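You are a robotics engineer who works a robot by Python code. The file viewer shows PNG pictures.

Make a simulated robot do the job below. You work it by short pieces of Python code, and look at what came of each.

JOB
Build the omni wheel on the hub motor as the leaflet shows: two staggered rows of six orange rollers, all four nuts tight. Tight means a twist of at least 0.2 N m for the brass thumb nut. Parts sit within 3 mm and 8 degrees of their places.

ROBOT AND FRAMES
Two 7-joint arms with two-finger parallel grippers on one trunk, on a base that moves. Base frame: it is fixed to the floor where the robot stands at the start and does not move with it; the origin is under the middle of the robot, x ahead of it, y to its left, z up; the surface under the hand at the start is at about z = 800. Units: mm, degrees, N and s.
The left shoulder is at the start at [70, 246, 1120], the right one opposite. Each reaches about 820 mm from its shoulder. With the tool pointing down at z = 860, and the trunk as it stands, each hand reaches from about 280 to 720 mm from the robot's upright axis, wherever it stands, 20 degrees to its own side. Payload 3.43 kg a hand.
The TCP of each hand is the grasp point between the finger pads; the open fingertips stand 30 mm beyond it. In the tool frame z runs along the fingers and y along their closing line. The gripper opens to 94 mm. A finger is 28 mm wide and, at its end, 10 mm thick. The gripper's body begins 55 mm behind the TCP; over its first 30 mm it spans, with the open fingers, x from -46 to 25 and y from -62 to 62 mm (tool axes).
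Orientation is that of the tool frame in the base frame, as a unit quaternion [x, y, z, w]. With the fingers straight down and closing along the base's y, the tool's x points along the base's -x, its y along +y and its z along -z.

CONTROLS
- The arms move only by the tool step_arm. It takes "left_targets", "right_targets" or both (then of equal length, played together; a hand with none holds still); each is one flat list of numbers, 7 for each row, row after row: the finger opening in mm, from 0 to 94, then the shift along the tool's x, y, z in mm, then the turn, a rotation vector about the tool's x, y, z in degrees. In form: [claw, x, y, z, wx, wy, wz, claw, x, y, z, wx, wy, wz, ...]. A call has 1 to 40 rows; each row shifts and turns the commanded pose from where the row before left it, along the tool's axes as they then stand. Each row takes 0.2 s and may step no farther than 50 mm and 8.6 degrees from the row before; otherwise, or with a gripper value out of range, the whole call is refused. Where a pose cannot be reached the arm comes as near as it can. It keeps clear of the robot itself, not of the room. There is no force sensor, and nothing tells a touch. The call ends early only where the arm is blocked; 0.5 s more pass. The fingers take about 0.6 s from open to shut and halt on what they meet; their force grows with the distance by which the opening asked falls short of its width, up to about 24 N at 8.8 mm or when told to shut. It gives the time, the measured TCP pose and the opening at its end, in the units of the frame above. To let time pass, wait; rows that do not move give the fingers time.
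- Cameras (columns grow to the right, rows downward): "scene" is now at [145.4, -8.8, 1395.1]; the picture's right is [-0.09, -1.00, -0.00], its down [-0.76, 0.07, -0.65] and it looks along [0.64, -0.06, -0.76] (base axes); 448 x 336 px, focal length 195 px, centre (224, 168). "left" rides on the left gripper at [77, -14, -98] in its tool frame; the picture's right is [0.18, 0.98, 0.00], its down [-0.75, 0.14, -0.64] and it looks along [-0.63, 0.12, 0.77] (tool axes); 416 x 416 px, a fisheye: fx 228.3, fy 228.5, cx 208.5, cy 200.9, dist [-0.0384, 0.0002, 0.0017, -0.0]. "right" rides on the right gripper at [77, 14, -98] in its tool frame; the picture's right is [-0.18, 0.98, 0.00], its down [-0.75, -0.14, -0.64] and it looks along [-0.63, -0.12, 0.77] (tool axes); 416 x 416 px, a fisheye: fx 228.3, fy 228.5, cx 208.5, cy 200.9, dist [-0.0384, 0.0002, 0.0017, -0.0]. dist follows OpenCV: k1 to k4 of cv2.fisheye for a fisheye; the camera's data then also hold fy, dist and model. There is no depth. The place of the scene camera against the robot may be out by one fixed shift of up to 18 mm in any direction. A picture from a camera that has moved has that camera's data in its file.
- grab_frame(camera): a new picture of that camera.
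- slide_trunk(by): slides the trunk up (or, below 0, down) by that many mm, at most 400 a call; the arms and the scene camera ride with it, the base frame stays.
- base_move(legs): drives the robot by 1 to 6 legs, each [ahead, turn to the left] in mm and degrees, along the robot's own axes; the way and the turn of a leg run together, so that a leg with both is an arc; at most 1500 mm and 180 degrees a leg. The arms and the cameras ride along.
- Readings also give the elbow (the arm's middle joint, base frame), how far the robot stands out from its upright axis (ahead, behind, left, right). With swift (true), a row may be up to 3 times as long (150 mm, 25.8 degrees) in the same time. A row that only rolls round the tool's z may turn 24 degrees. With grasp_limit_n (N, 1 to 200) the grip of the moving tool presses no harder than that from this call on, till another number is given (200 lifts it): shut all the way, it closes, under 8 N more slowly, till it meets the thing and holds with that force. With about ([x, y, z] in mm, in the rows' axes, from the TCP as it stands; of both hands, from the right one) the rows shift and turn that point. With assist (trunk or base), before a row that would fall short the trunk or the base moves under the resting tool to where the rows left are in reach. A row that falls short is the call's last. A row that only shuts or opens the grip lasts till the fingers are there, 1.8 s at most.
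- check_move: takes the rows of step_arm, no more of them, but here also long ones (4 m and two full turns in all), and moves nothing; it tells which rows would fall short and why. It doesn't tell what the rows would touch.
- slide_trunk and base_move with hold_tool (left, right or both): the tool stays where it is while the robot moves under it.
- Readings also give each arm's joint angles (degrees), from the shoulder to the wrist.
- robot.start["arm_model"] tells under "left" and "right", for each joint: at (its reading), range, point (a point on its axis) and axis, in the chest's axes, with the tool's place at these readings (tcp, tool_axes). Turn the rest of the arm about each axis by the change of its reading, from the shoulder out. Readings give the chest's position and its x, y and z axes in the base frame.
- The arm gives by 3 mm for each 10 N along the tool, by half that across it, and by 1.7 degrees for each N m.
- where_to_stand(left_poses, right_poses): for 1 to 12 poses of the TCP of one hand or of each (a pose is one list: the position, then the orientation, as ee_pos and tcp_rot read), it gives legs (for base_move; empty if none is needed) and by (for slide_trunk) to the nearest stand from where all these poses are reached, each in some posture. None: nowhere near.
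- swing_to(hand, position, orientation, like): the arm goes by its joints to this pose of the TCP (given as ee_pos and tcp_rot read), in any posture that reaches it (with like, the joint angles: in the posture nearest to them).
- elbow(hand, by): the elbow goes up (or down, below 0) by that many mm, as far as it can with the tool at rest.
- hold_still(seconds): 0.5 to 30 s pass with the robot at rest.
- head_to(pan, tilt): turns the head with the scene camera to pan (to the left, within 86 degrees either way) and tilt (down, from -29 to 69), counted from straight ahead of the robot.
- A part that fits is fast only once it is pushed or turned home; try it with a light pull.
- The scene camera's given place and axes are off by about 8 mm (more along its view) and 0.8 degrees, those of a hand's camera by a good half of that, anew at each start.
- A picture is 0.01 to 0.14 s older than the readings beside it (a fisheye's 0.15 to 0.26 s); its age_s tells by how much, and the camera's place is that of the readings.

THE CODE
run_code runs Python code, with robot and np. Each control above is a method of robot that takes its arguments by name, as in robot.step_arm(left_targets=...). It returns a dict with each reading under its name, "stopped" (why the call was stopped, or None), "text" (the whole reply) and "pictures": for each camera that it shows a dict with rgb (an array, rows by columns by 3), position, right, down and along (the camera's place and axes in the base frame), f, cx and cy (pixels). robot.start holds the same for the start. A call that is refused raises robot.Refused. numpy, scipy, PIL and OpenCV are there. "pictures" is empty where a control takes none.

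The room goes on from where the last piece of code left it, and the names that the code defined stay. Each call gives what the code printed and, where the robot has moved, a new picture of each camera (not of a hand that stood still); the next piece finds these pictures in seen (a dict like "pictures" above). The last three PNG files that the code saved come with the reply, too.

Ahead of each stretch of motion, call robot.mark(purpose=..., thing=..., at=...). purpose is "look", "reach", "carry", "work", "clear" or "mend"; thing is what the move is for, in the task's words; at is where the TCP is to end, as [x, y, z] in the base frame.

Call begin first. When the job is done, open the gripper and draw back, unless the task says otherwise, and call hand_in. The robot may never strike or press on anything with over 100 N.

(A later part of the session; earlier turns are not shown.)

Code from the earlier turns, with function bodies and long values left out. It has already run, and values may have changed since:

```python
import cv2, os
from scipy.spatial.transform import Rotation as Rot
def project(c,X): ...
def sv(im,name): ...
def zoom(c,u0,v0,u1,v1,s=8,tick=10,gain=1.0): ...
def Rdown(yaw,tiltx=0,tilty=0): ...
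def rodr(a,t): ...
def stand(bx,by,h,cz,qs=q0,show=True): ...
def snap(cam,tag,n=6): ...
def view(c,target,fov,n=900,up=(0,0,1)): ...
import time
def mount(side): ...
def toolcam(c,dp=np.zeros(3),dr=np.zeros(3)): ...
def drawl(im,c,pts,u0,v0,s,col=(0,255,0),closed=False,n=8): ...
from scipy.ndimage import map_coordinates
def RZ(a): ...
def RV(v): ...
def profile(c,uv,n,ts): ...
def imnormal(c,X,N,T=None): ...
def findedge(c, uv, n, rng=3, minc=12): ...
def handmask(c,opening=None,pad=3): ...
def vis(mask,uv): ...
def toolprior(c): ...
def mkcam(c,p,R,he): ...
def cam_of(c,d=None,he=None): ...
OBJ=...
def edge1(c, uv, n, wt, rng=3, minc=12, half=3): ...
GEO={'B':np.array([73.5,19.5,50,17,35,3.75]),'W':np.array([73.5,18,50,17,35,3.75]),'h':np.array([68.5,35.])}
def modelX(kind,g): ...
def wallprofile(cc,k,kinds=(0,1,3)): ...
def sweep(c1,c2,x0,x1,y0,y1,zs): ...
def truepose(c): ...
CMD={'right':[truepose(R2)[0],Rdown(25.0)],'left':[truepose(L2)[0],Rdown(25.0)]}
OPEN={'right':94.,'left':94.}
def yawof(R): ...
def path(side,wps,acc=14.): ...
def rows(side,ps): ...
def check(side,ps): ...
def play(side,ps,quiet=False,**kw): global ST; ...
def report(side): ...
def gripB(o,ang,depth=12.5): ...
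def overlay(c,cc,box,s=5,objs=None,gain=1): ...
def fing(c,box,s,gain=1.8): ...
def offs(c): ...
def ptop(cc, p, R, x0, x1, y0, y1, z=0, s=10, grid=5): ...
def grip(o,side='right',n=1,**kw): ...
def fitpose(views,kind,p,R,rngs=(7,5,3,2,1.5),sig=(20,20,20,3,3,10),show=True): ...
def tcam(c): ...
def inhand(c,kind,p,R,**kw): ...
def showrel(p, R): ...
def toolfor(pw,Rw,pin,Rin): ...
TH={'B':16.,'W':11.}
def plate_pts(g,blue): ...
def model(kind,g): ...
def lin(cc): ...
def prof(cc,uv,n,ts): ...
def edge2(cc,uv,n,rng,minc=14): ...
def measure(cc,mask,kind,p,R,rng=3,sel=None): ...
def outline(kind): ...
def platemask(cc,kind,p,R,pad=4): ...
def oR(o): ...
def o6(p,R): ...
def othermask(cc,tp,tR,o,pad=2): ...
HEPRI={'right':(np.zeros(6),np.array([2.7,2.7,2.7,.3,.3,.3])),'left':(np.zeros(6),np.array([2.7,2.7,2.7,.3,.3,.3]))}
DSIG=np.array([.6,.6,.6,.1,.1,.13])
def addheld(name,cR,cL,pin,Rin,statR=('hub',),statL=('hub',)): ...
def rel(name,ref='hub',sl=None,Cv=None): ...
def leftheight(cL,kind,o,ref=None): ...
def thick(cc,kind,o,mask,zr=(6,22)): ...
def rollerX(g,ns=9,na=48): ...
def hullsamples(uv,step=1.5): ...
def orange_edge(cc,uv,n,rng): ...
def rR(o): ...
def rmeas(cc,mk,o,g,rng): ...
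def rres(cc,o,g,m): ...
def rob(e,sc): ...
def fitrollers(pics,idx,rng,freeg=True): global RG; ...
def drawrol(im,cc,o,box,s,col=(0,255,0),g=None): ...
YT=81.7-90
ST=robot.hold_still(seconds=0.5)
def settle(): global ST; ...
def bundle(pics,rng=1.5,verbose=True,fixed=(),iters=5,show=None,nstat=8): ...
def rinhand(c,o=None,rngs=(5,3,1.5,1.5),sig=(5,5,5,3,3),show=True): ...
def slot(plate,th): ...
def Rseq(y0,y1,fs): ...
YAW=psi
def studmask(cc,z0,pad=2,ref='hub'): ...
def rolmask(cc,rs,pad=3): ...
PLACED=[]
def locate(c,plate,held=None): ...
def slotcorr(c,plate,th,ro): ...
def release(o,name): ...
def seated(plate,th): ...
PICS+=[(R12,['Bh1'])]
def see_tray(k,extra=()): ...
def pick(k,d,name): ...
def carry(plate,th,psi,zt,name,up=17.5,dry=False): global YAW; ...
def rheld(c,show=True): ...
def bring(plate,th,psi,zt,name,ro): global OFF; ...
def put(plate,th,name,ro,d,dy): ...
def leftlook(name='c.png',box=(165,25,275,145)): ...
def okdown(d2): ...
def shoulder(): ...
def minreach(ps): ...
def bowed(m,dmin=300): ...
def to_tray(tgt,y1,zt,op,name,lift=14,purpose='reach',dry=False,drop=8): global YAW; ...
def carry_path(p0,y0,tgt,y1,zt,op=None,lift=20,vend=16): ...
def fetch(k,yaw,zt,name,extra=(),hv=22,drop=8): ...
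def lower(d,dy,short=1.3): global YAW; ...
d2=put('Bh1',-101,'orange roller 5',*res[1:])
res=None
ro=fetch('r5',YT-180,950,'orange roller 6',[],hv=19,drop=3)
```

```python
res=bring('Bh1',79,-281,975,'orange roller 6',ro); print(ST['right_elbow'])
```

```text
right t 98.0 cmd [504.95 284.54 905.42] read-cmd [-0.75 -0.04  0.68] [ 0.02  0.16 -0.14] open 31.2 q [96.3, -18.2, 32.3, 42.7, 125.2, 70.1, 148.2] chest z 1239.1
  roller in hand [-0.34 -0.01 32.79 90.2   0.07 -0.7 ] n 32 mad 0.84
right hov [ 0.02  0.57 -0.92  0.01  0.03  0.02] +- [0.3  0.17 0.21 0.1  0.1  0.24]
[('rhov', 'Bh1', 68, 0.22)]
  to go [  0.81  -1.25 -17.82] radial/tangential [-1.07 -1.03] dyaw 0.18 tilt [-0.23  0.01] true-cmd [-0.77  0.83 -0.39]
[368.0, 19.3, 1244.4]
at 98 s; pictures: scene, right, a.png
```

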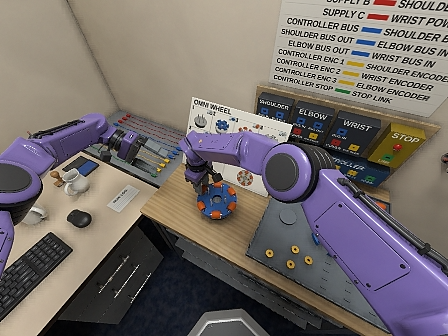

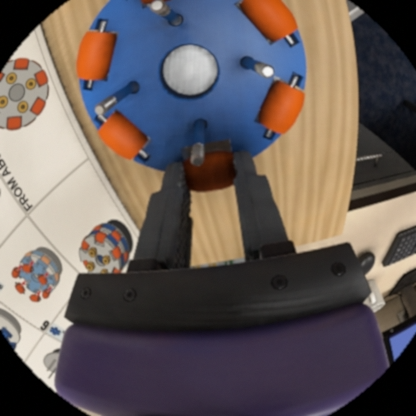

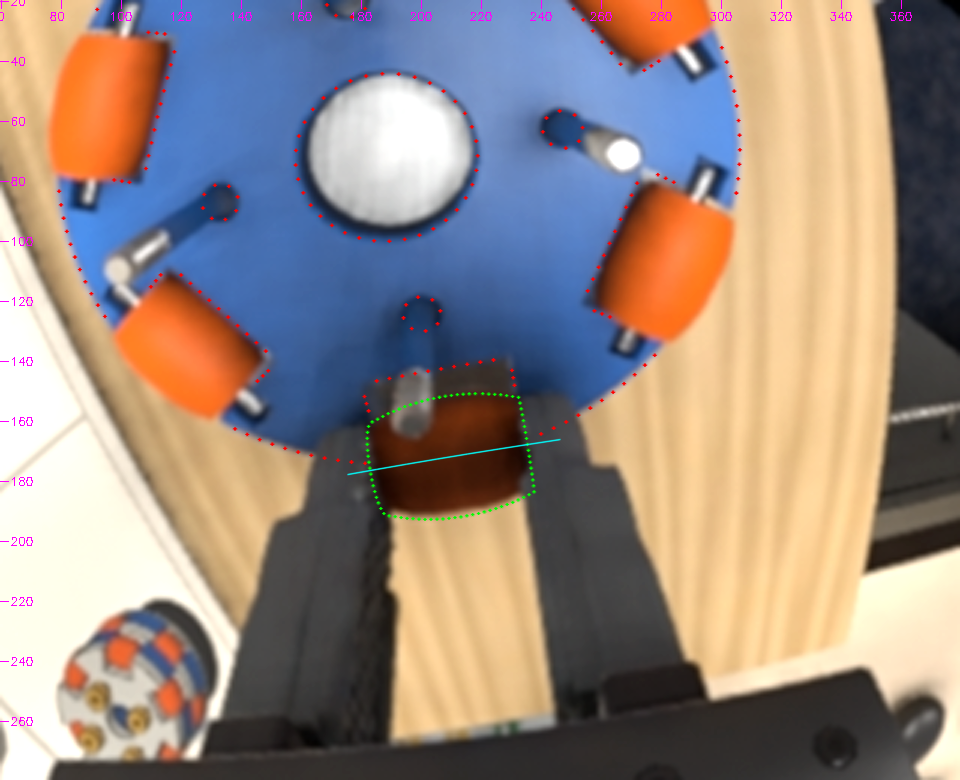

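```python
d2=put('Bh1',79,'orange roller 6',*res[1:]); res=None
if okdown(d2):
    release(40,'orange roller 6'); PLACED.append(seated('Bh1',79))
    o=OBJ['W2']; sp=o[3]-150; psi=sp-90; g=o[:3]+RZ(sp)[:,0]*43.2+[0,0,22.5]; print(o,sp,psi,g)
    if to_tray(g+[0,0,32],psi,968,76,'first white plate'):
        c=snap('right','overW2'); PICS.append((c,['W2','W1','B2','r9','r10','r11','r8'])); 
        L15=leftlook()
        sv(overlay(c,cam_of(c),(0,0,416,290),3,{k:OBJ[k] for k in ('W2','W1','B2')}),'a.png')
```

```text
right t 100.0 cmd [505.6  283.54 889.4 ] read-cmd [ 0.2  -0.24  0.4 ] [ 0.02  0.16 -0.23] open 31.2 q [93.5, -18.6, 31.8, 40.5, 124.7, 69.5, 148.0] chest z 1239.1
right down [-1.09  0.74 -0.8  -0.   -0.01  0.02] +- [0.31 0.16 0.21 0.1  0.09 0.25]
[('rdown', 'Bh1', 55, 0.19)]
  to go [ 0.43 -0.09 -1.59] radial/tangential [-0.01 -0.44] dyaw 0.17 tilt [-0.1  -0.04] true-cmd [-1.11  0.7  -0.59]
[ 669.61 -227.04  826.81    3.75] -146.249512441522 -236.249512441522 [ 633.69 -251.04  849.31]
right t 105.4 cmd [ 633.69 -251.04  881.31] read-cmd [-1.49  0.84  0.29] [ 0.1  -0.05 -0.21] open 76.1 q [123.4, 54.8, 8.6, 86.2, 109.7, 49.5, 71.1] chest z 1237.8
at 105 s; pictures: scene, right, b.png, c.png, a.png
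```

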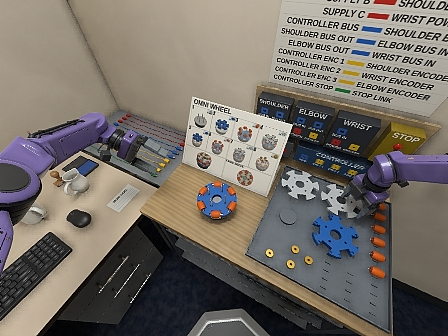

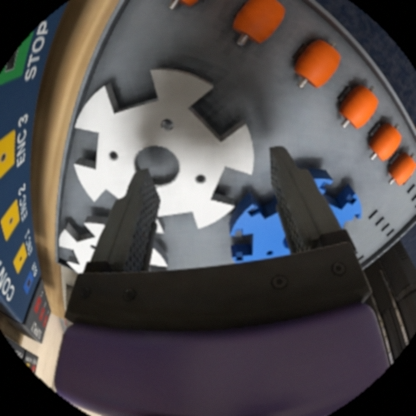

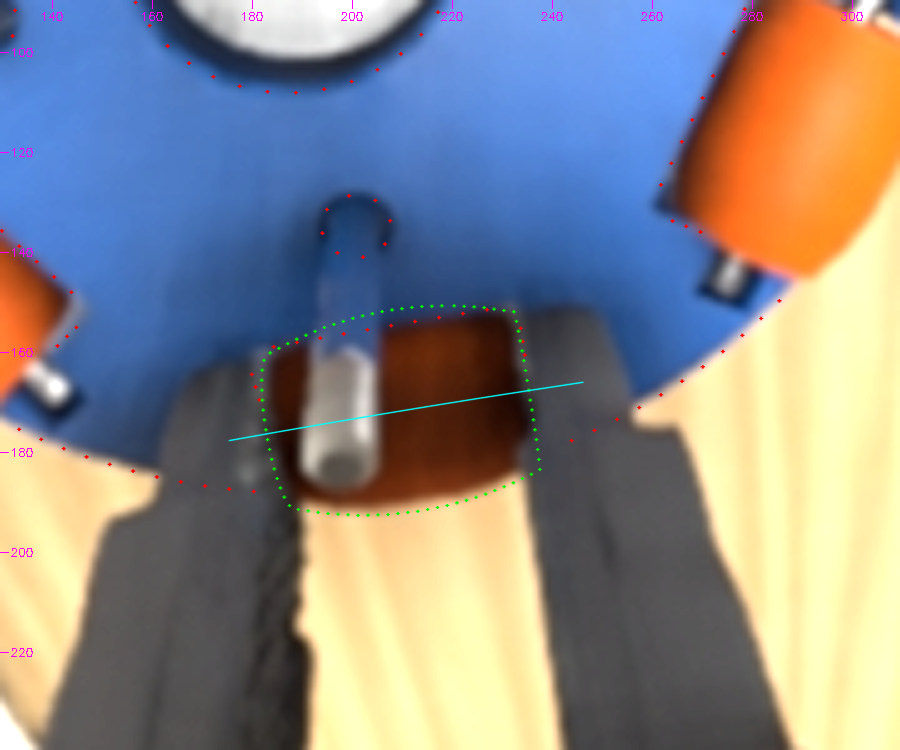

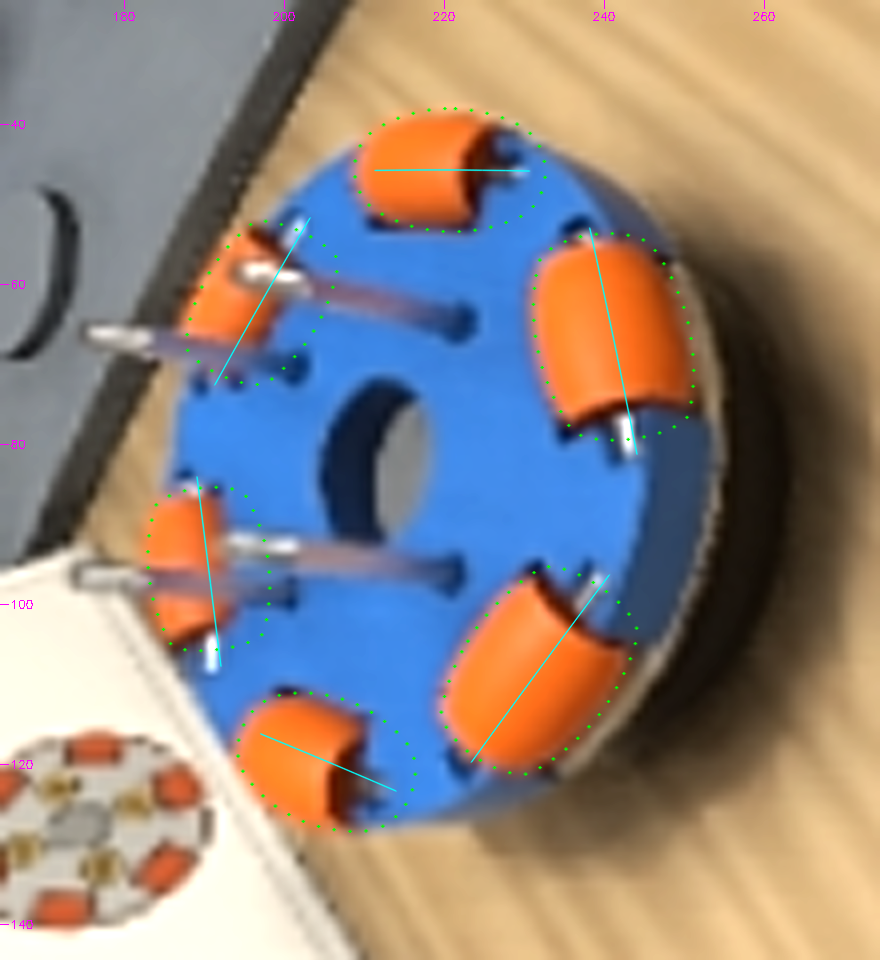

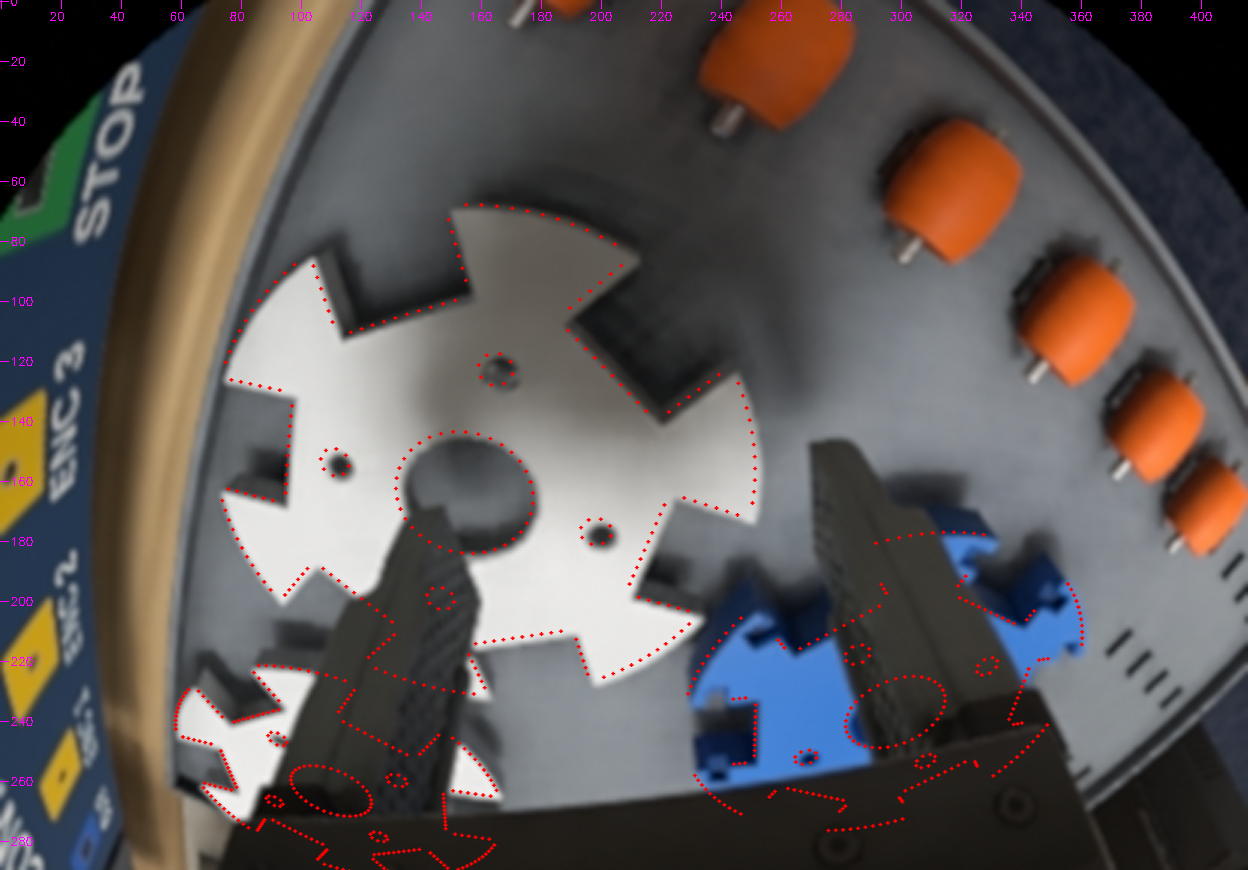

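```python
cW=c
for c_,nm in PICS:
    if c_['tag'].startswith('over') and c_['tag'][4]=='r': c_['dsig']=DSIG*1.3
HEPRI['right']=(np.array([1.9,0,0,0,0,0]),np.array([1.,2.7,2.7,.3,.3,.3]))
t=time.time(); bundle(PICS,3,False,iters=3); bundle(PICS,1.5,True,iters=3,show=('he','o','g')); print(time.time()-t)
print(offs(cW))
cc=cam_of(cW); o=OBJ['W2']
def wallprofile(cc,k,kinds=(0,1,2,3),zs=np.arange(-2,20,1.)):
    o=OBJ[k]; X,N,K=modelX(k[0],GEO[k[0]]); Xw=X@oR(o).T+o[:3]; Nw=N@oR(o).T
    d=cc['position']-Xw; d[:,2]=0; d/=np.linalg.norm(d,axis=1,keepdims=True); mk=handmask(cc)
    ok=((d*Nw).sum(1)>0.7)&np.isin(K,kinds)&vis(mk,project(cc,Xw))&vis(mk,project(cc,Xw-[0,0,20]))
    im=np.array([[map_coordinates(cc['f32'][...,1],project(cc,x-np.outer(zs,[0,0,1]))[:,::-1].T,order=1)] for x in Xw[ok]])[:,0]
    return im,zs
im,zs=wallprofile(cc,'W2',zs=np.arange(-2,20,.25)); im=cv2.resize(np.clip(im*1.8,0,255).astype(np.uint8),None,fx=10,fy=12,interpolation=cv2.INTER_NEAREST); im=cv2.cvtColor(im,cv2.COLOR_GRAY2RGB)
for z in range(0,20,2): cv2.putText(im,str(z),(int((z+2)*40),12),0,.4,(255,0,0),1); cv2.line(im,(int((z+2)*40)+5,14),(int((z+2)*40)+5,22),(255,0,0),1)
sv(im,'a.png')
```

```text
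('he', 'right') [ 2.24 -0.85  3.84 -0.36  0.4   0.27] +- [0.27 0.28 0.75 0.05 0.05 0.07]
('o', 'B1') [536.21 -45.9  831.68  98.65] +- [0.31 0.3  0.78 0.1 ]
('g', 'B') [74.48 17.24 49.91 18.32 36.02  4.08] +- [0.07 0.04 0.05 0.04 0.04 0.06]
('o', 'B2') [ 513.04 -204.24  831.56  149.6 ] +- [0.29 0.28 0.78 0.09]
('o', 'W1') [690.9  -68.84 826.71 132.62] +- [0.39 0.39 0.82 0.13]
('g', 'W') [74.37 17.15 49.96 18.33 36.    4.11] +- [0.1  0.06 0.09 0.09 0.05 0.13]
('o', 'W2') [ 668.27 -227.26  826.66    3.61] +- [0.35 0.36 0.79 0.1 ]
('o', 'hub') [492.66 220.75 842.02  79.14] +- [0.47 0.41 0.73 0.16]
('g', 'h') [70.42 35.98] +- [0.12 0.04]
('o', 'r0') [ 406.19 -188.59  819.16   81.58] +- [0.32 0.32 0.82 0.89]
('g', 'r') [13.45 10.58 16.41 -0.74] +- [0.09 0.09 0.08 0.07]
('o', 'r1') [ 354.82 -181.03  819.16   81.56] +- [0.3  0.31 0.82 0.62]
('o', 'r2') [ 396.58 -254.9   819.16   82.03] +- [0.32 0.32 0.82 0.83]
('o', 'r3') [ 345.13 -247.3   819.16   82.02] +- [0.3  0.31 0.82 0.5 ]
('o', 'r4') [ 387.02 -320.19  819.16   81.46] +- [0.34 0.36 0.82 0.69]
('o', 'r5') [ 335.59 -312.53  819.16   81.51] +- [0.33 0.36 0.82 0.45]
('o', 'r6') [ 438.28 -327.83  819.16   81.8 ] +- [0.4  0.38 0.82 0.82]
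('o', 'r7') [ 489.95 -335.74  819.16   79.93] +- [0.56 0.49 0.82 2.1 ]
('o', 'r8') [ 541.41 -343.23  819.17   83.96] +- [0.49 0.44 0.82 1.66]
('o', 'r9') [ 592.92 -350.79  819.17   84.29] +- [0.47 0.46 0.82 1.54]
('o', 'r10') [ 644.21 -358.74  819.17   83.46] +- [0.47 0.48 0.83 1.46]
('o', 'r11') [ 696.5  -366.94  819.17   83.46] +- [1.22 1.13 0.83 7.2 ]
('he', 'left') [-2.09  3.75 -0.74 -0.01  0.09  0.22] +- [0.62 0.63 0.75 0.07 0.07 0.08]
('o', 'Bmid') [517.92  96.24 950.1   79.33   0.07  -0.08] +- [0.41 0.46 0.75 0.12 0.16 0.16]
('o', 'Bov') [492.77 221.16 934.59  79.06   0.16  -0.06] +- [0.49 0.46 0.75 0.12 0.16 0.16]
('o', 'Bh1') [493.13 220.79 858.29  79.06] +- [0.29 0.29 0.77 0.13]
[('roverr5', 'r6', 76, 0.29), ('rhov', 'Bh1', 68, 0.21), ('roverW2', 'W2', 188, 0.16), ('roverW2', 'W1', 33, 0.08), ('roverW2', 'B2', 29, 0.17), ('roverW2', 'r9', 74, 0.56), ('roverW2', 'r10', 56, 0.51), ('roverW2', 'r8', 81, 0.32)]
13.29736042022705
(array([-1.05,  0.33, -0.34]), array([-0.01, -0.02, -0.18]))
at 105 s; pictures: a.png
```

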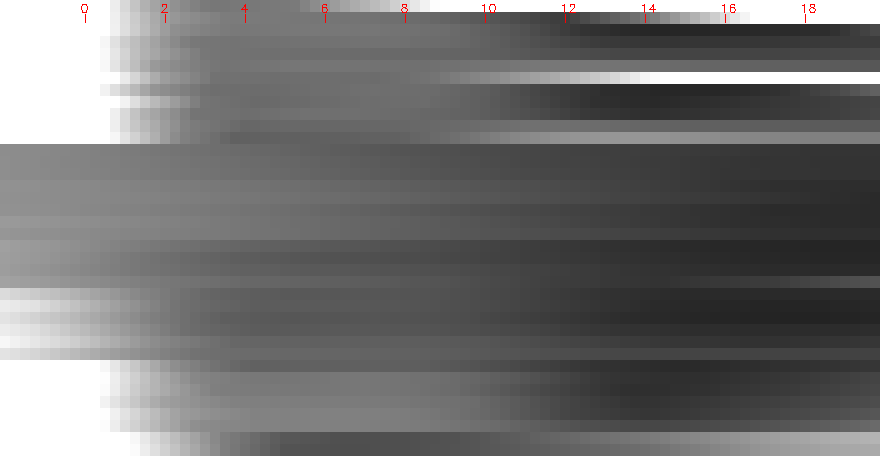

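```python
TH['B']=16.3
def pickplate(k,c,ang,rad,dz,closed,name):
    global YAW
    tp,tR=truepose(c); o=OBJ[k]; d=o[:3]+RZ(ang)[:,0]*rad+[0,0,dz]-tp; g=CMD['right'][0]+d*[.85,.85,1]; print('to go',d)
    robot.mark(purpose='reach',thing=name,at=np.round(g,1).tolist())
    play('right',path('right',[(g+[0,0,16],None,None,12,4),(g,None,None,6)]),quiet=True)
    grip(closed); settle(); c2=snap('right','hold'+k)
    pin,Rin=inhand(c2,k[0],tR.T@(o[:3]-tp-d),tR.T@oR(o),rngs=(6,4,2,1.5)); showrel(pin,Rin)
    sv(overlay(c2,tcam(c2),(20,20,400,290),3,{k[0]:(pin,Rin)}),'a.png')
    return pin,Rin
pin,Rin=pickplate('W2',cW,sp,43.2,22.5,48,'first white plate')
```

```text
to go [ -0.29  -0.55 -31.82]
right t 107.4 cmd [ 633.44 -251.51  849.5 ] read-cmd [-1.24 -1.19  1.3 ] [-0.05 -0.1  -0.21] open 61.4 q [115.6, 54.3, 12.3, 82.9, 111.0, 46.1, 71.4] chest z 1237.8
  fit W n 175 mad 0.12 inl 0.97 moved [ 0.76 -0.18  0.44  0.   -0.19  0.8 ] sd [0.06 0.06 0.1  0.09 0.11 0.05]
  in hand [  0.62 -43.37  22.95] normal [ 0.21 -0.01] xaxis -59.24
at 108 s; pictures: scene, right, a.png
```

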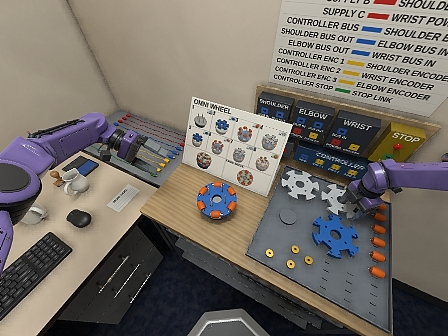

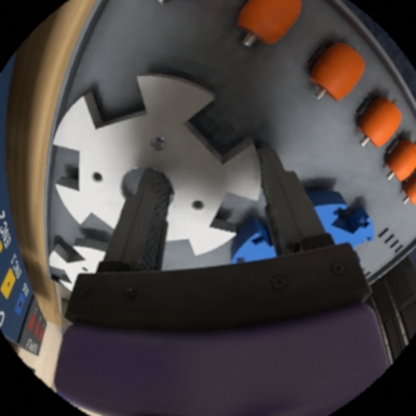

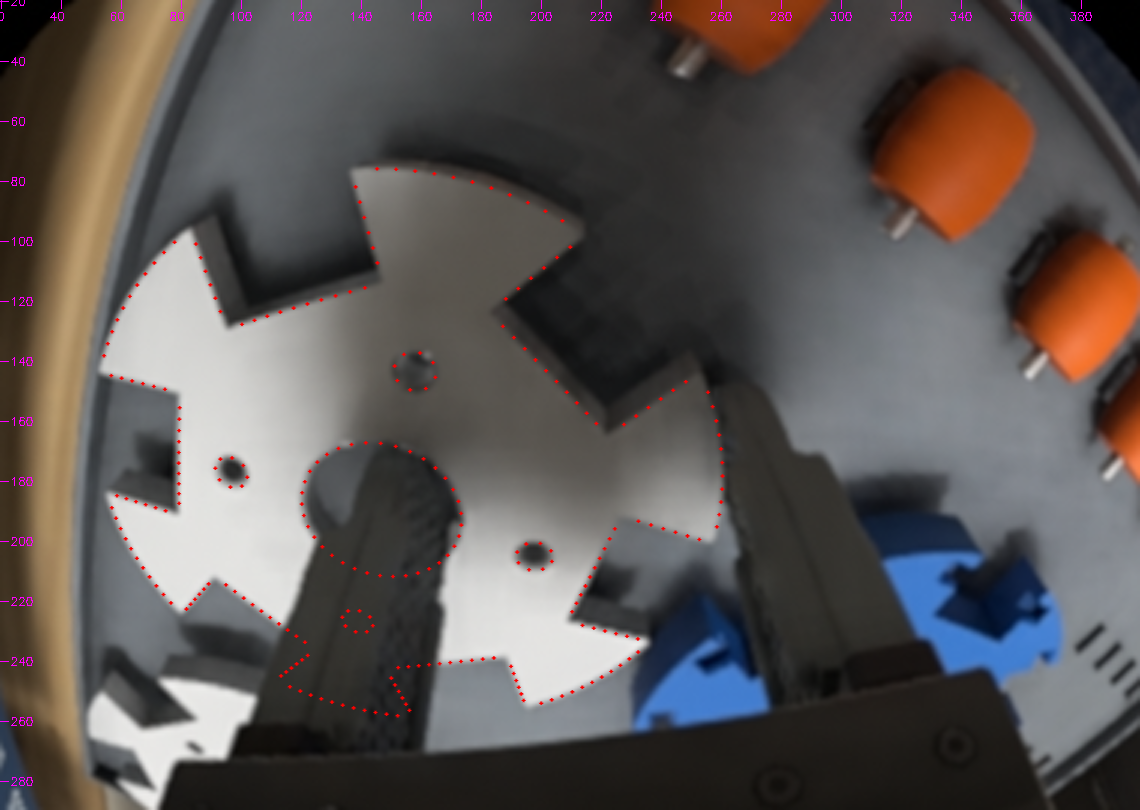

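```python
def carryplate(kind,pin,Rin,yaw1,vias,name,gap=6,dry=False):
    global YAW
    p0,Rt0=CMD['right']; c0=p0+Rt0.apply(pin); Rw=Rt0.as_matrix()@Rin; y0=np.degrees(np.arctan2(Rw[1,0],Rw[0,0]))
    dy=(yaw1-y0+90)%180-90; h=OBJ['hub']; top_=h[2]+68+TH[kind]+gap
    def wp(c,f,v,r): R=Rdown(YAW+dy*f); return (np.array(c,float)-R.apply(pin),R,None,v,r)
    wps=[wp(c0+[0,0,22],0,12,10)]+[wp(v[:3],v[3],40,60) for v in vias]+[wp([HC[0],HC[1],top_+20],1,40,16),wp([HC[0],HC[1],top_+8],1,16,0),wp([HC[0],HC[1],top_],1,7,0)]
    ps=path('right',wps); ck=check('right',ps); print(ck,'turn',dy,[np.round(q[0]+q[1].apply(pin)).tolist() for q in ps])
    if dry or ck[1]!='every row is in reach': return False
    robot.mark(purpose='carry',thing=name,at=np.round(ps[-1][0],1).tolist()); play('right',ps,quiet=True); YAW+=dy; settle(); report('right'); return True
HC=OBJ['hub'][:2]+[0.8,-0.5]
def overhub(name,pin,Rin,below):
    cR=snap('right',name); cL=snap('left',name)
    pin,Rin=inhand(cR,name[0],pin,Rin,rngs=(3,1.5)); showrel(pin,Rin)
    pp=addheld(name,cR,cL,pin,Rin,(below,),(below,))
    for c in (cR,cL): cc=cam_of(c); c['xmask']=c['xmask']|studmask(cc,OBJ[below][2])|rolmask(cc,PLACED,2)
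    cR['dsig']=DSIG*[2,2,2,1,1,1.5]
    for rng in (3.5,2,1.5): sl,Cv=bundle(pp,rng,rng==1.5,fixed=('he','g',('o',below)),iters=4)
    d=rel(name,'hub'); rel(name,below); o=OBJ[name]; print('true-cmd',offs(cR))
    sv(overlay(cR,cam_of(cR),(20,20,400,290),3,{name[0]:o,below[0]+'b':OBJ[below]}),'a.png'); sv(overlay(cL,cam_of(cL),(130,10,290,150),7,{name[0]:o,below[0]+'b':OBJ[below]}),'b.png')
    return pin,Rin,d,cR,cL
def overlay(c,cc,box,s=5,objs=None,gain=1):
    im=zoom(c,*box,s,20,gain)
    for j,(k,o) in enumerate(objs.items()):
        X=modelX(k[0],GEO[k[0]])[0]; Xw=X@oR(o).T+o[:3] if not isinstance(o,tuple) else X@o[1].T+o[0]
        for u in (project(cc,Xw)-box[:2]+.5)*s:
            if np.abs(u).max()<5000: cv2.circle(im,tuple(np.round(u*16).astype(int)),18,[(255,0,0),(0,220,0),(255,255,0)][j%3],-1,cv2.LINE_AA,4)
    return im
if carryplate('W',pin,Rin,79.1,[(595,-175,895,.25),(512,-20,938,.6)],'first white plate'):
    pin,Rin,d,cR,cL=overhub('Wov1',pin,Rin,'Bh1')
```

```text
(19, 'every row is in reach') turn 76.10505015336531 [[670.0, -228.0, 835.0], [669.0, -227.0, 846.0], [660.0, -220.0, 855.0], [640.0, -206.0, 867.0], [615.0, -186.0, 883.0], [591.0, -159.0, 897.0], [569.0, -125.0, 909.0], [550.0, -89.0, 918.0], [532.0, -53.0, 928.0], [517.0, -16.0, 935.0], [509.0, 22.0, 939.0], [506.0, 61.0, 941.0], [503.0, 99.0, 942.0], [500.0, 137.0, 944.0], [497.0, 174.0, 945.0], [495.0, 204.0, 946.0], [493.0, 220.0, 943.0], [493.0, 220.0, 933.0], [493.0, 220.0, 927.0]]
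right t 112.7 cmd [507.61 179.25 949.96] read-cmd [-2.01  0.35  1.24] [-0.15  0.21 -0.05] open 61.4 q [111.2, 6.7, 42.8, 80.8, 107.6, 63.4, 41.2] chest z 1239.5
  fit W n 173 mad 0.14 inl 0.99 moved [ 0.08  0.03  0.01 -0.02  0.02  0.01] sd [0.06 0.06 0.1  0.1  0.11 0.05]
  in hand [  0.7  -43.34  22.96] normal [ 0.19 -0.03] xaxis -59.23
right Wov1 [ 0.07 -0.15 -0.6  -0.07 -0.02 -0.11] +- [0.33 0.24 0.41 0.09 0.09 0.16]
('o', 'Wov1') [492.78 219.82 927.47  78.89  -0.41   0.22] +- [0.31 0.23 0.37 0.16 0.12 0.14]
left Wov1 [-0.32 -0.9   0.36 -0.04  0.04 -0.02] +- [0.43 0.42 0.47 0.08 0.09 0.1 ]
[('rWov1', 'Wov1', 173, 0.14), ('rWov1', 'Bh1', 15, 0.15), ('lWov1', 'Wov1', 174, 0.16), ('lWov1', 'Bh1', 22, 0.35)]
Wov1 - hub [ 0.13 -0.93 85.45 -0.24] tilt [-0.41  0.22] sd 
Wov1 - Bh1 [-0.35 -0.97 69.18 -0.16] tilt [-0.41  0.22] sd 
true-cmd (array([-0.87, -0.38,  0.57]), array([-0.25,  0.14, -0.19]))
at 113 s; pictures: scene, right, a.png, b.png
```

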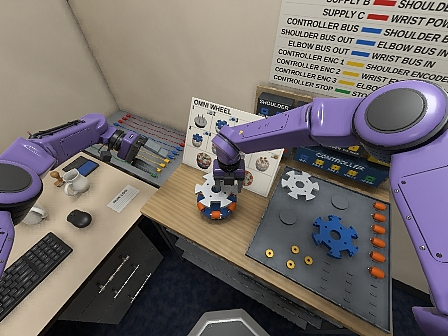

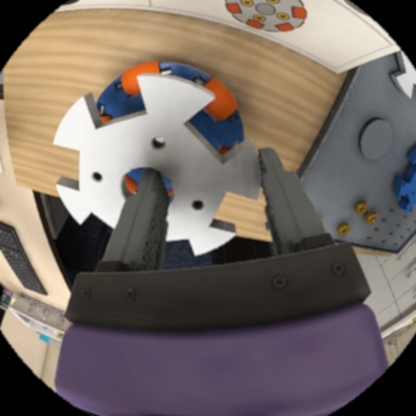

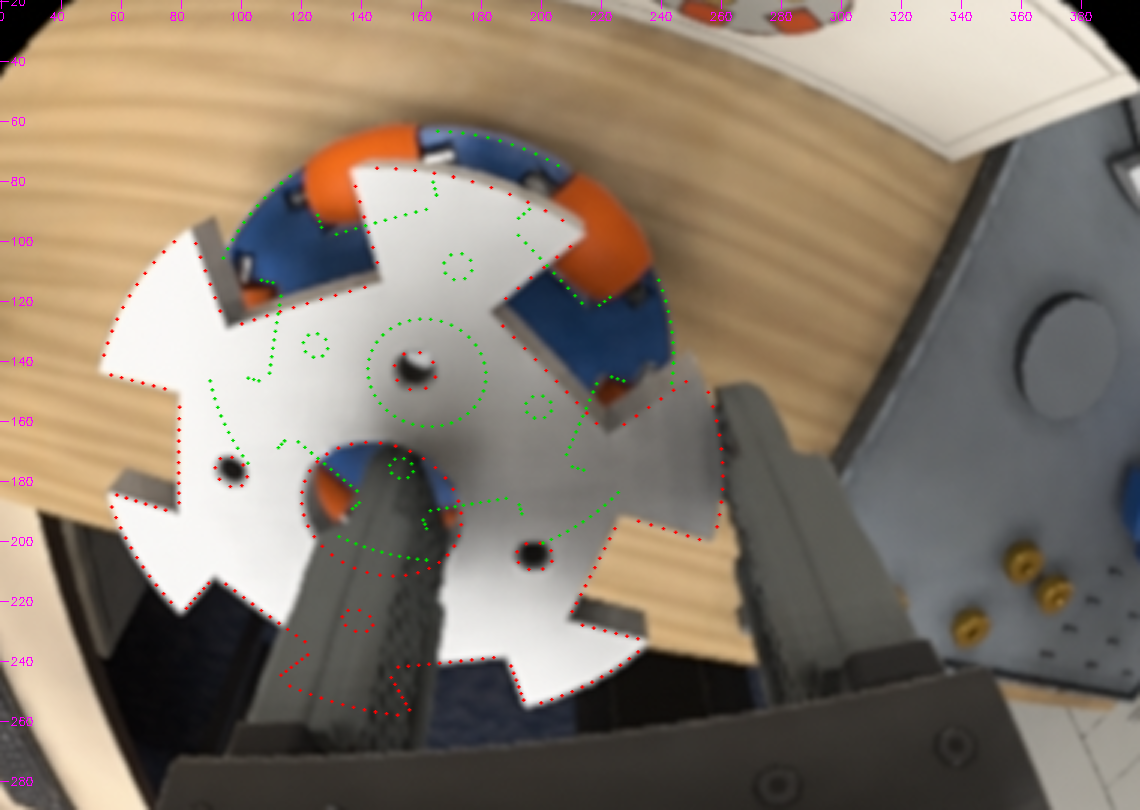

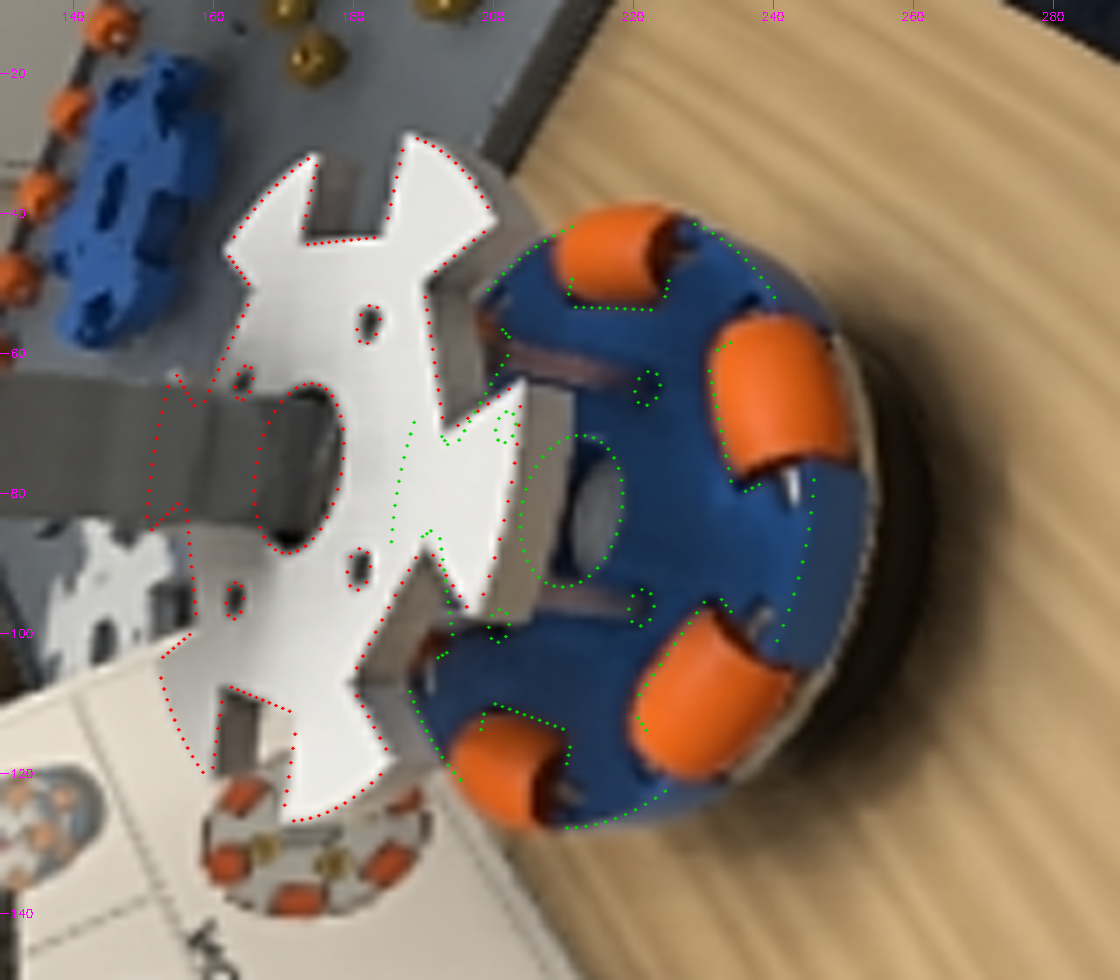

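```python
def starton(kind,corr,dyaw,pin,Rin,name,depth):
    global YAW
    p,R=CMD['right']; c0=p+R.apply(pin); YAW+=dyaw; R1_=Rdown(YAW); q=c0+[corr[0],corr[1],0]-R1_.apply(pin)
    robot.mark(purpose='carry',thing=name,at=np.round(q-[0,0,depth],1).tolist())
    ps=[(q-[0,0,z],R1_,OPEN['right']) for z in np.arange(2,depth+.01,(depth-2)/4)]
    play('right',ps,quiet=True); settle(); report('right')
    c=snap('right','in'); a,b=inhand(c,kind,pin,Rin,rngs=(3,1.5)); showrel(a,b)
    return np.linalg.norm(a-pin),np.degrees(Rot.from_matrix(b@Rin.T).magnitude())
sl_=starton('W',(0.1,0.85),0.18,pin,Rin,'first white plate',11); print(sl_)
o=OBJ['Wov1'].copy(); o[:3]+=[.1,.85,-11]; L_=snap('left','in'); o=leftheight(L_,'W',o,cL['d']); print(o)
sv(overlay(L_,cam_of(L_,cL['d']),(130,10,290,150),7,{'W':o}),'b.png')
```

```text
right t 114.8 cmd [507.83 180.14 938.96] read-cmd [-0.53  0.96  1.04] [-0.15  0.21 -0.23] open 61.4 q [109.6, 6.2, 42.6, 79.8, 107.2, 62.5, 41.5] chest z 1239.5
  fit W n 173 mad 0.11 inl 0.98 moved [ 0.02  0.   -0.04 -0.02 -0.01  0.03] sd [0.06 0.06 0.1  0.1  0.11 0.05]
  in hand [  0.72 -43.34  22.91] normal [ 0.2  -0.05] xaxis -59.21
(np.float64(0.047722056319636594), np.float64(0.036498414557232114))
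  fit W n 174 mad 0.12 inl 0.99 moved [ 0.16  0.66  0.29 -0.02 -0.1  -0.03] sd [0.21 0.51 0.31 0.14 0.13 0.16]
[493.05 221.33 916.76  78.87  -0.43   0.12]
at 115 s; pictures: scene, right, b.png
```

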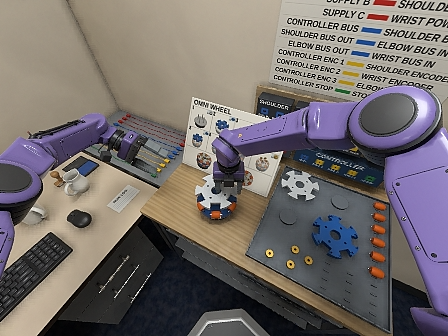

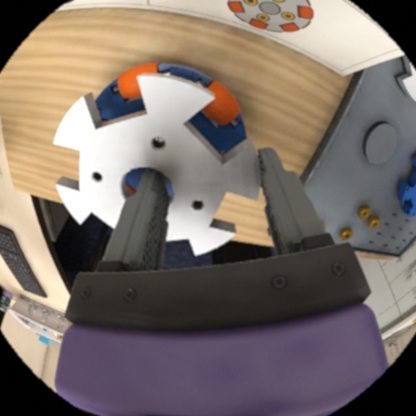

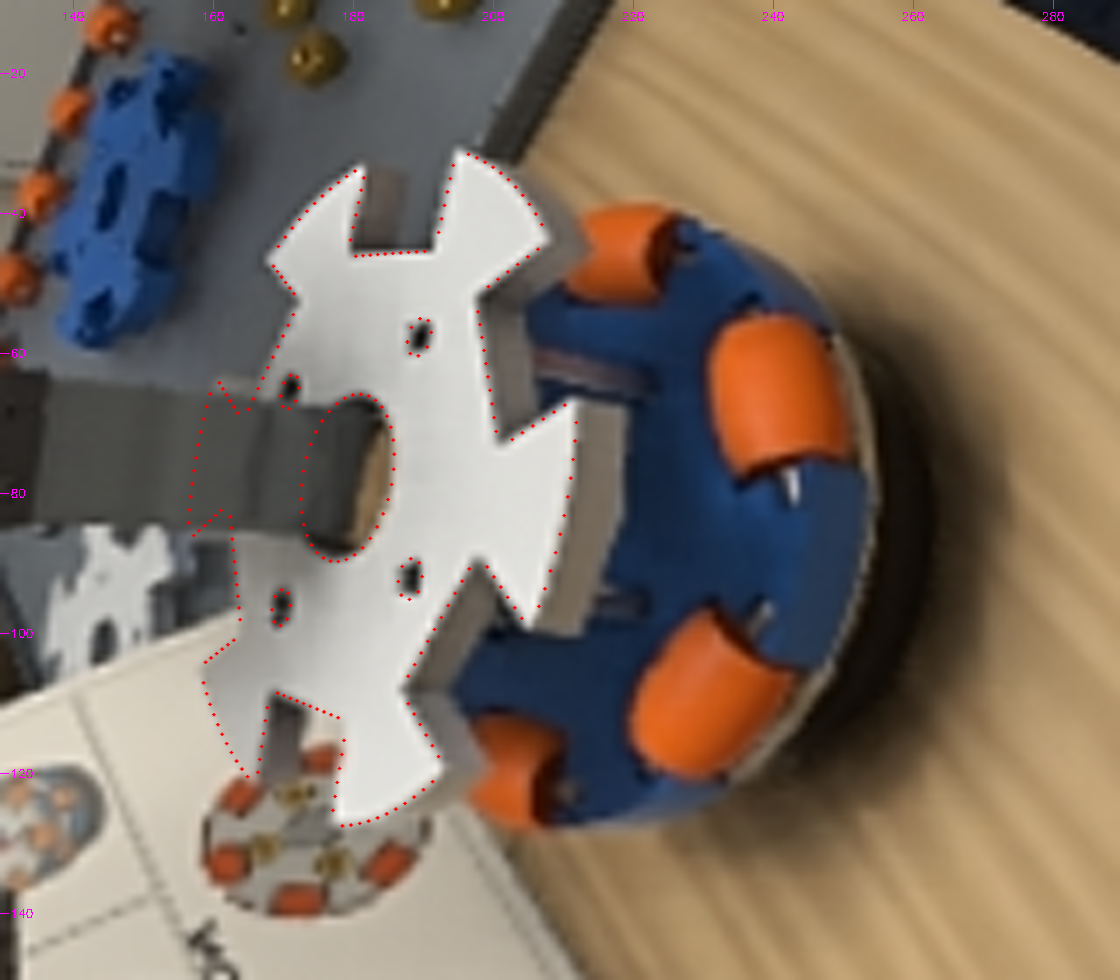

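```python
p=CMD['right'][0].copy()
play('right',path('right',[(p-[0,0,38],None,None,9)]),quiet=True); settle(); report('right')
def platecheck(kind,pin,Rin,below,refs):
    c=snap('right','low'); a,b=inhand(c,kind,pin,Rin,rngs=(3,1.5)); showrel(a,b)
    cam_of(c); tp,tR=truepose(c); o=o6(tp+tR@a,tR@b); print('plate by readings',o)
    L_=snap('left','low'); o2=leftheight(L_,kind,o,refs); print('plate by left',o2)
    sv(overlay(c,tcam(c),(40,50,300,270),4,{kind:(a,b)},1.1),'a.png'); sv(overlay(L_,cam_of(L_,refs),(160,20,280,145),8,{kind:o2}),'b.png')
    return c,L_,o,o2
c,L_,o,o2=platecheck('W',pin,Rin,'Bh1',cL['d'])
```

```text
right t 116.9 cmd [507.83 180.14 900.96] read-cmd [-1.63 -1.34 -0.06] [-0.09 -0.13 -0.23] open 61.4 q [105.7, 4.2, 40.4, 77.2, 107.7, 58.4, 42.7] chest z 1239.2
  fit W n 176 mad 0.14 inl 0.94 moved [ 0.02 -0.01 -0.09  0.09 -0.28 -0.  ] sd [0.06 0.06 0.1  0.1  0.11 0.05]
  in hand [  0.72 -43.34  22.87] normal [0.47 0.06] xaxis -59.24
plate by readings [493.1  220.17 878.26  79.03  -0.15   0.32]
  fit W n 169 mad 0.15 inl 0.96 moved [-0.92  0.46  0.37 -0.21 -0.15 -0.09] sd [0.21 0.53 0.4  0.17 0.16 0.16]
plate by left [492.18 220.62 878.63  78.93  -0.36   0.17]
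at 117 s; pictures: scene, right, a.png, b.png
```

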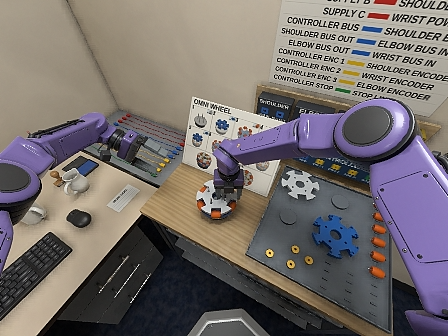

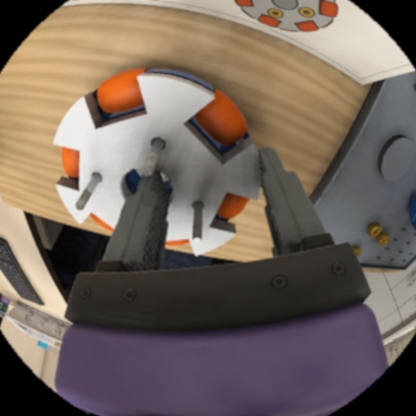

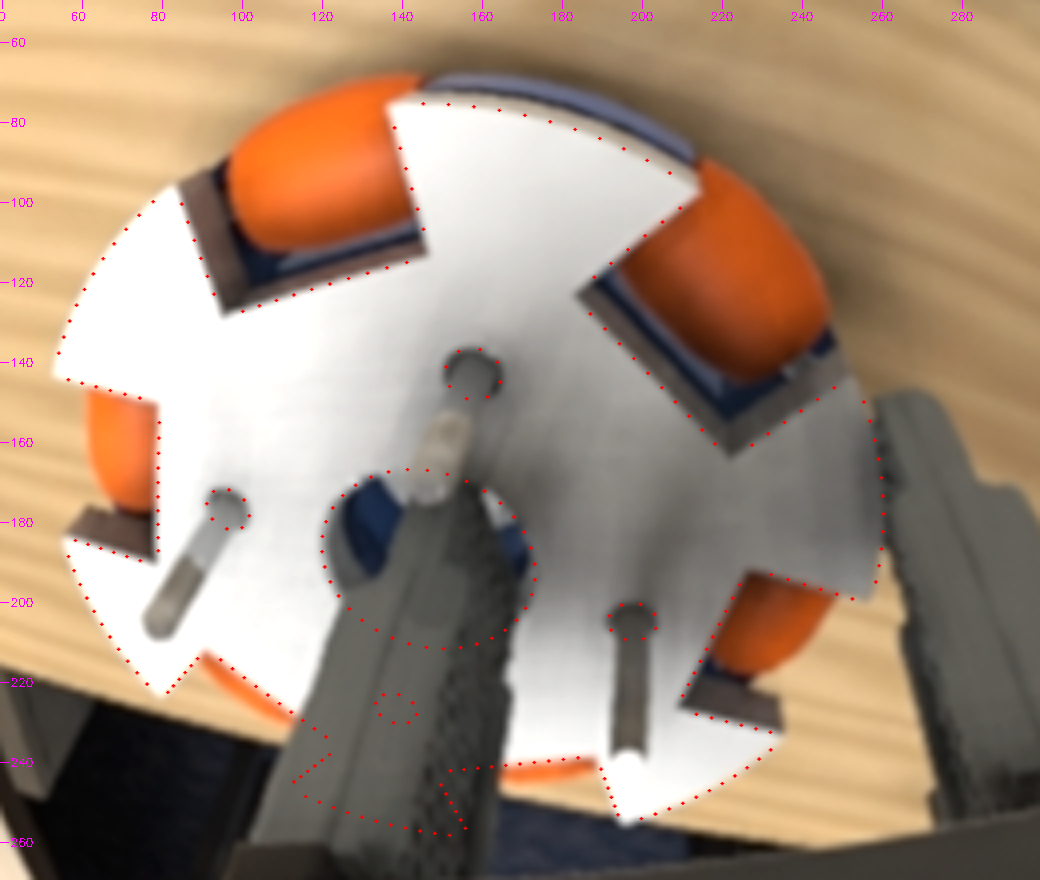

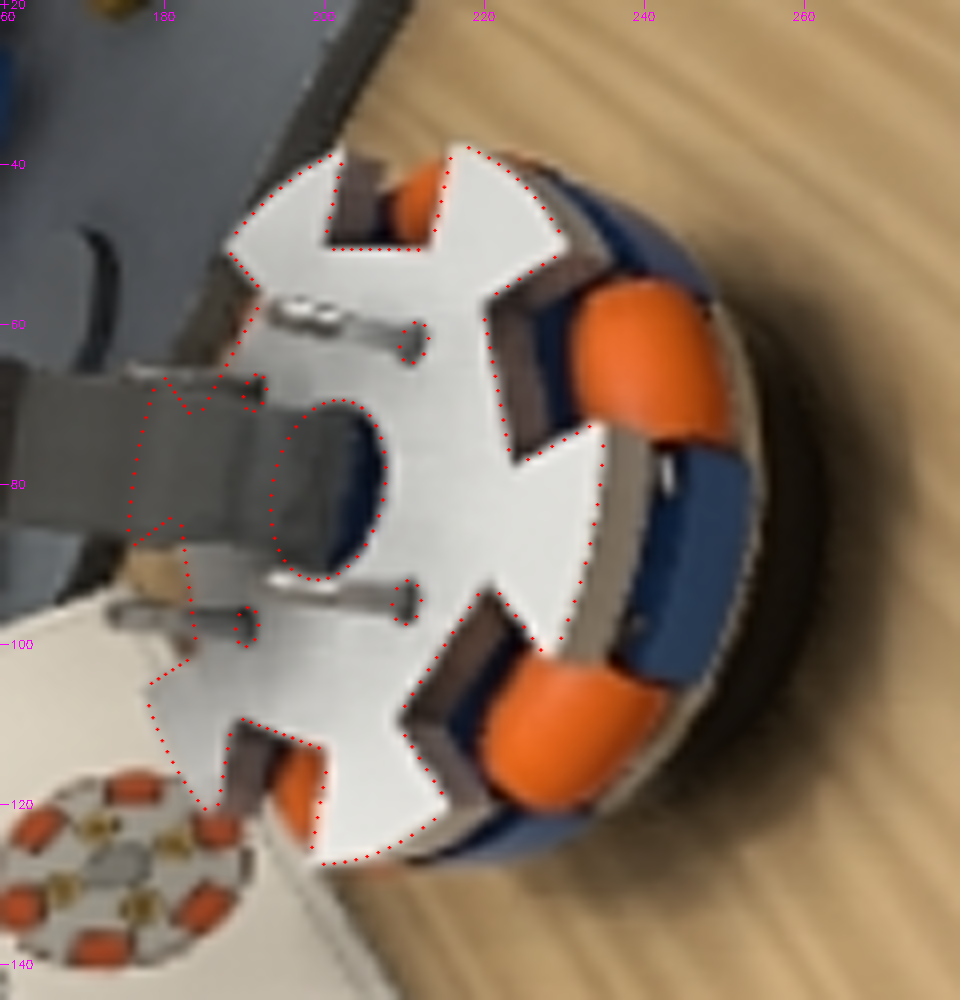

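```python
p=CMD['right'][0]+[0.4,0.3,0]
play('right',path('right',[(p-[0,0,2],None,None,3),(p-[0,0,9],None,None,2.5)]),quiet=True); settle(); report('right')
c,L_,o,o2=platecheck('W',pin,Rin,'Bh1',cL['d'])
```

```text
right t 118.7 cmd [508.23 180.44 891.96] read-cmd [-0.13 -1.04  1.34] [-0.09 -0.13 -0.23] open 61.4 q [104.4, 3.9, 40.1, 76.3, 107.4, 57.8, 42.9] chest z 1239.2
  fit W n 173 mad 0.15 inl 0.94 moved [-0.02 -0.03 -0.04  0.08 -0.28 -0.01] sd [0.06 0.07 0.1  0.1  0.12 0.06]
  in hand [  0.69 -43.37  22.92] normal [0.47 0.05] xaxis -59.25
plate by readings [494.72 220.32 869.91  79.09  -0.18   0.32]
  fit W n 169 mad 0.14 inl 0.96 moved [-2.07  0.09 -0.29 -0.17 -0.28 -0.06] sd [0.22 0.54 0.42 0.18 0.17 0.17]
plate by left [492.65 220.42 869.62  79.03  -0.35   0.04]
at 119 s; pictures: scene, right, a.png, b.png
```

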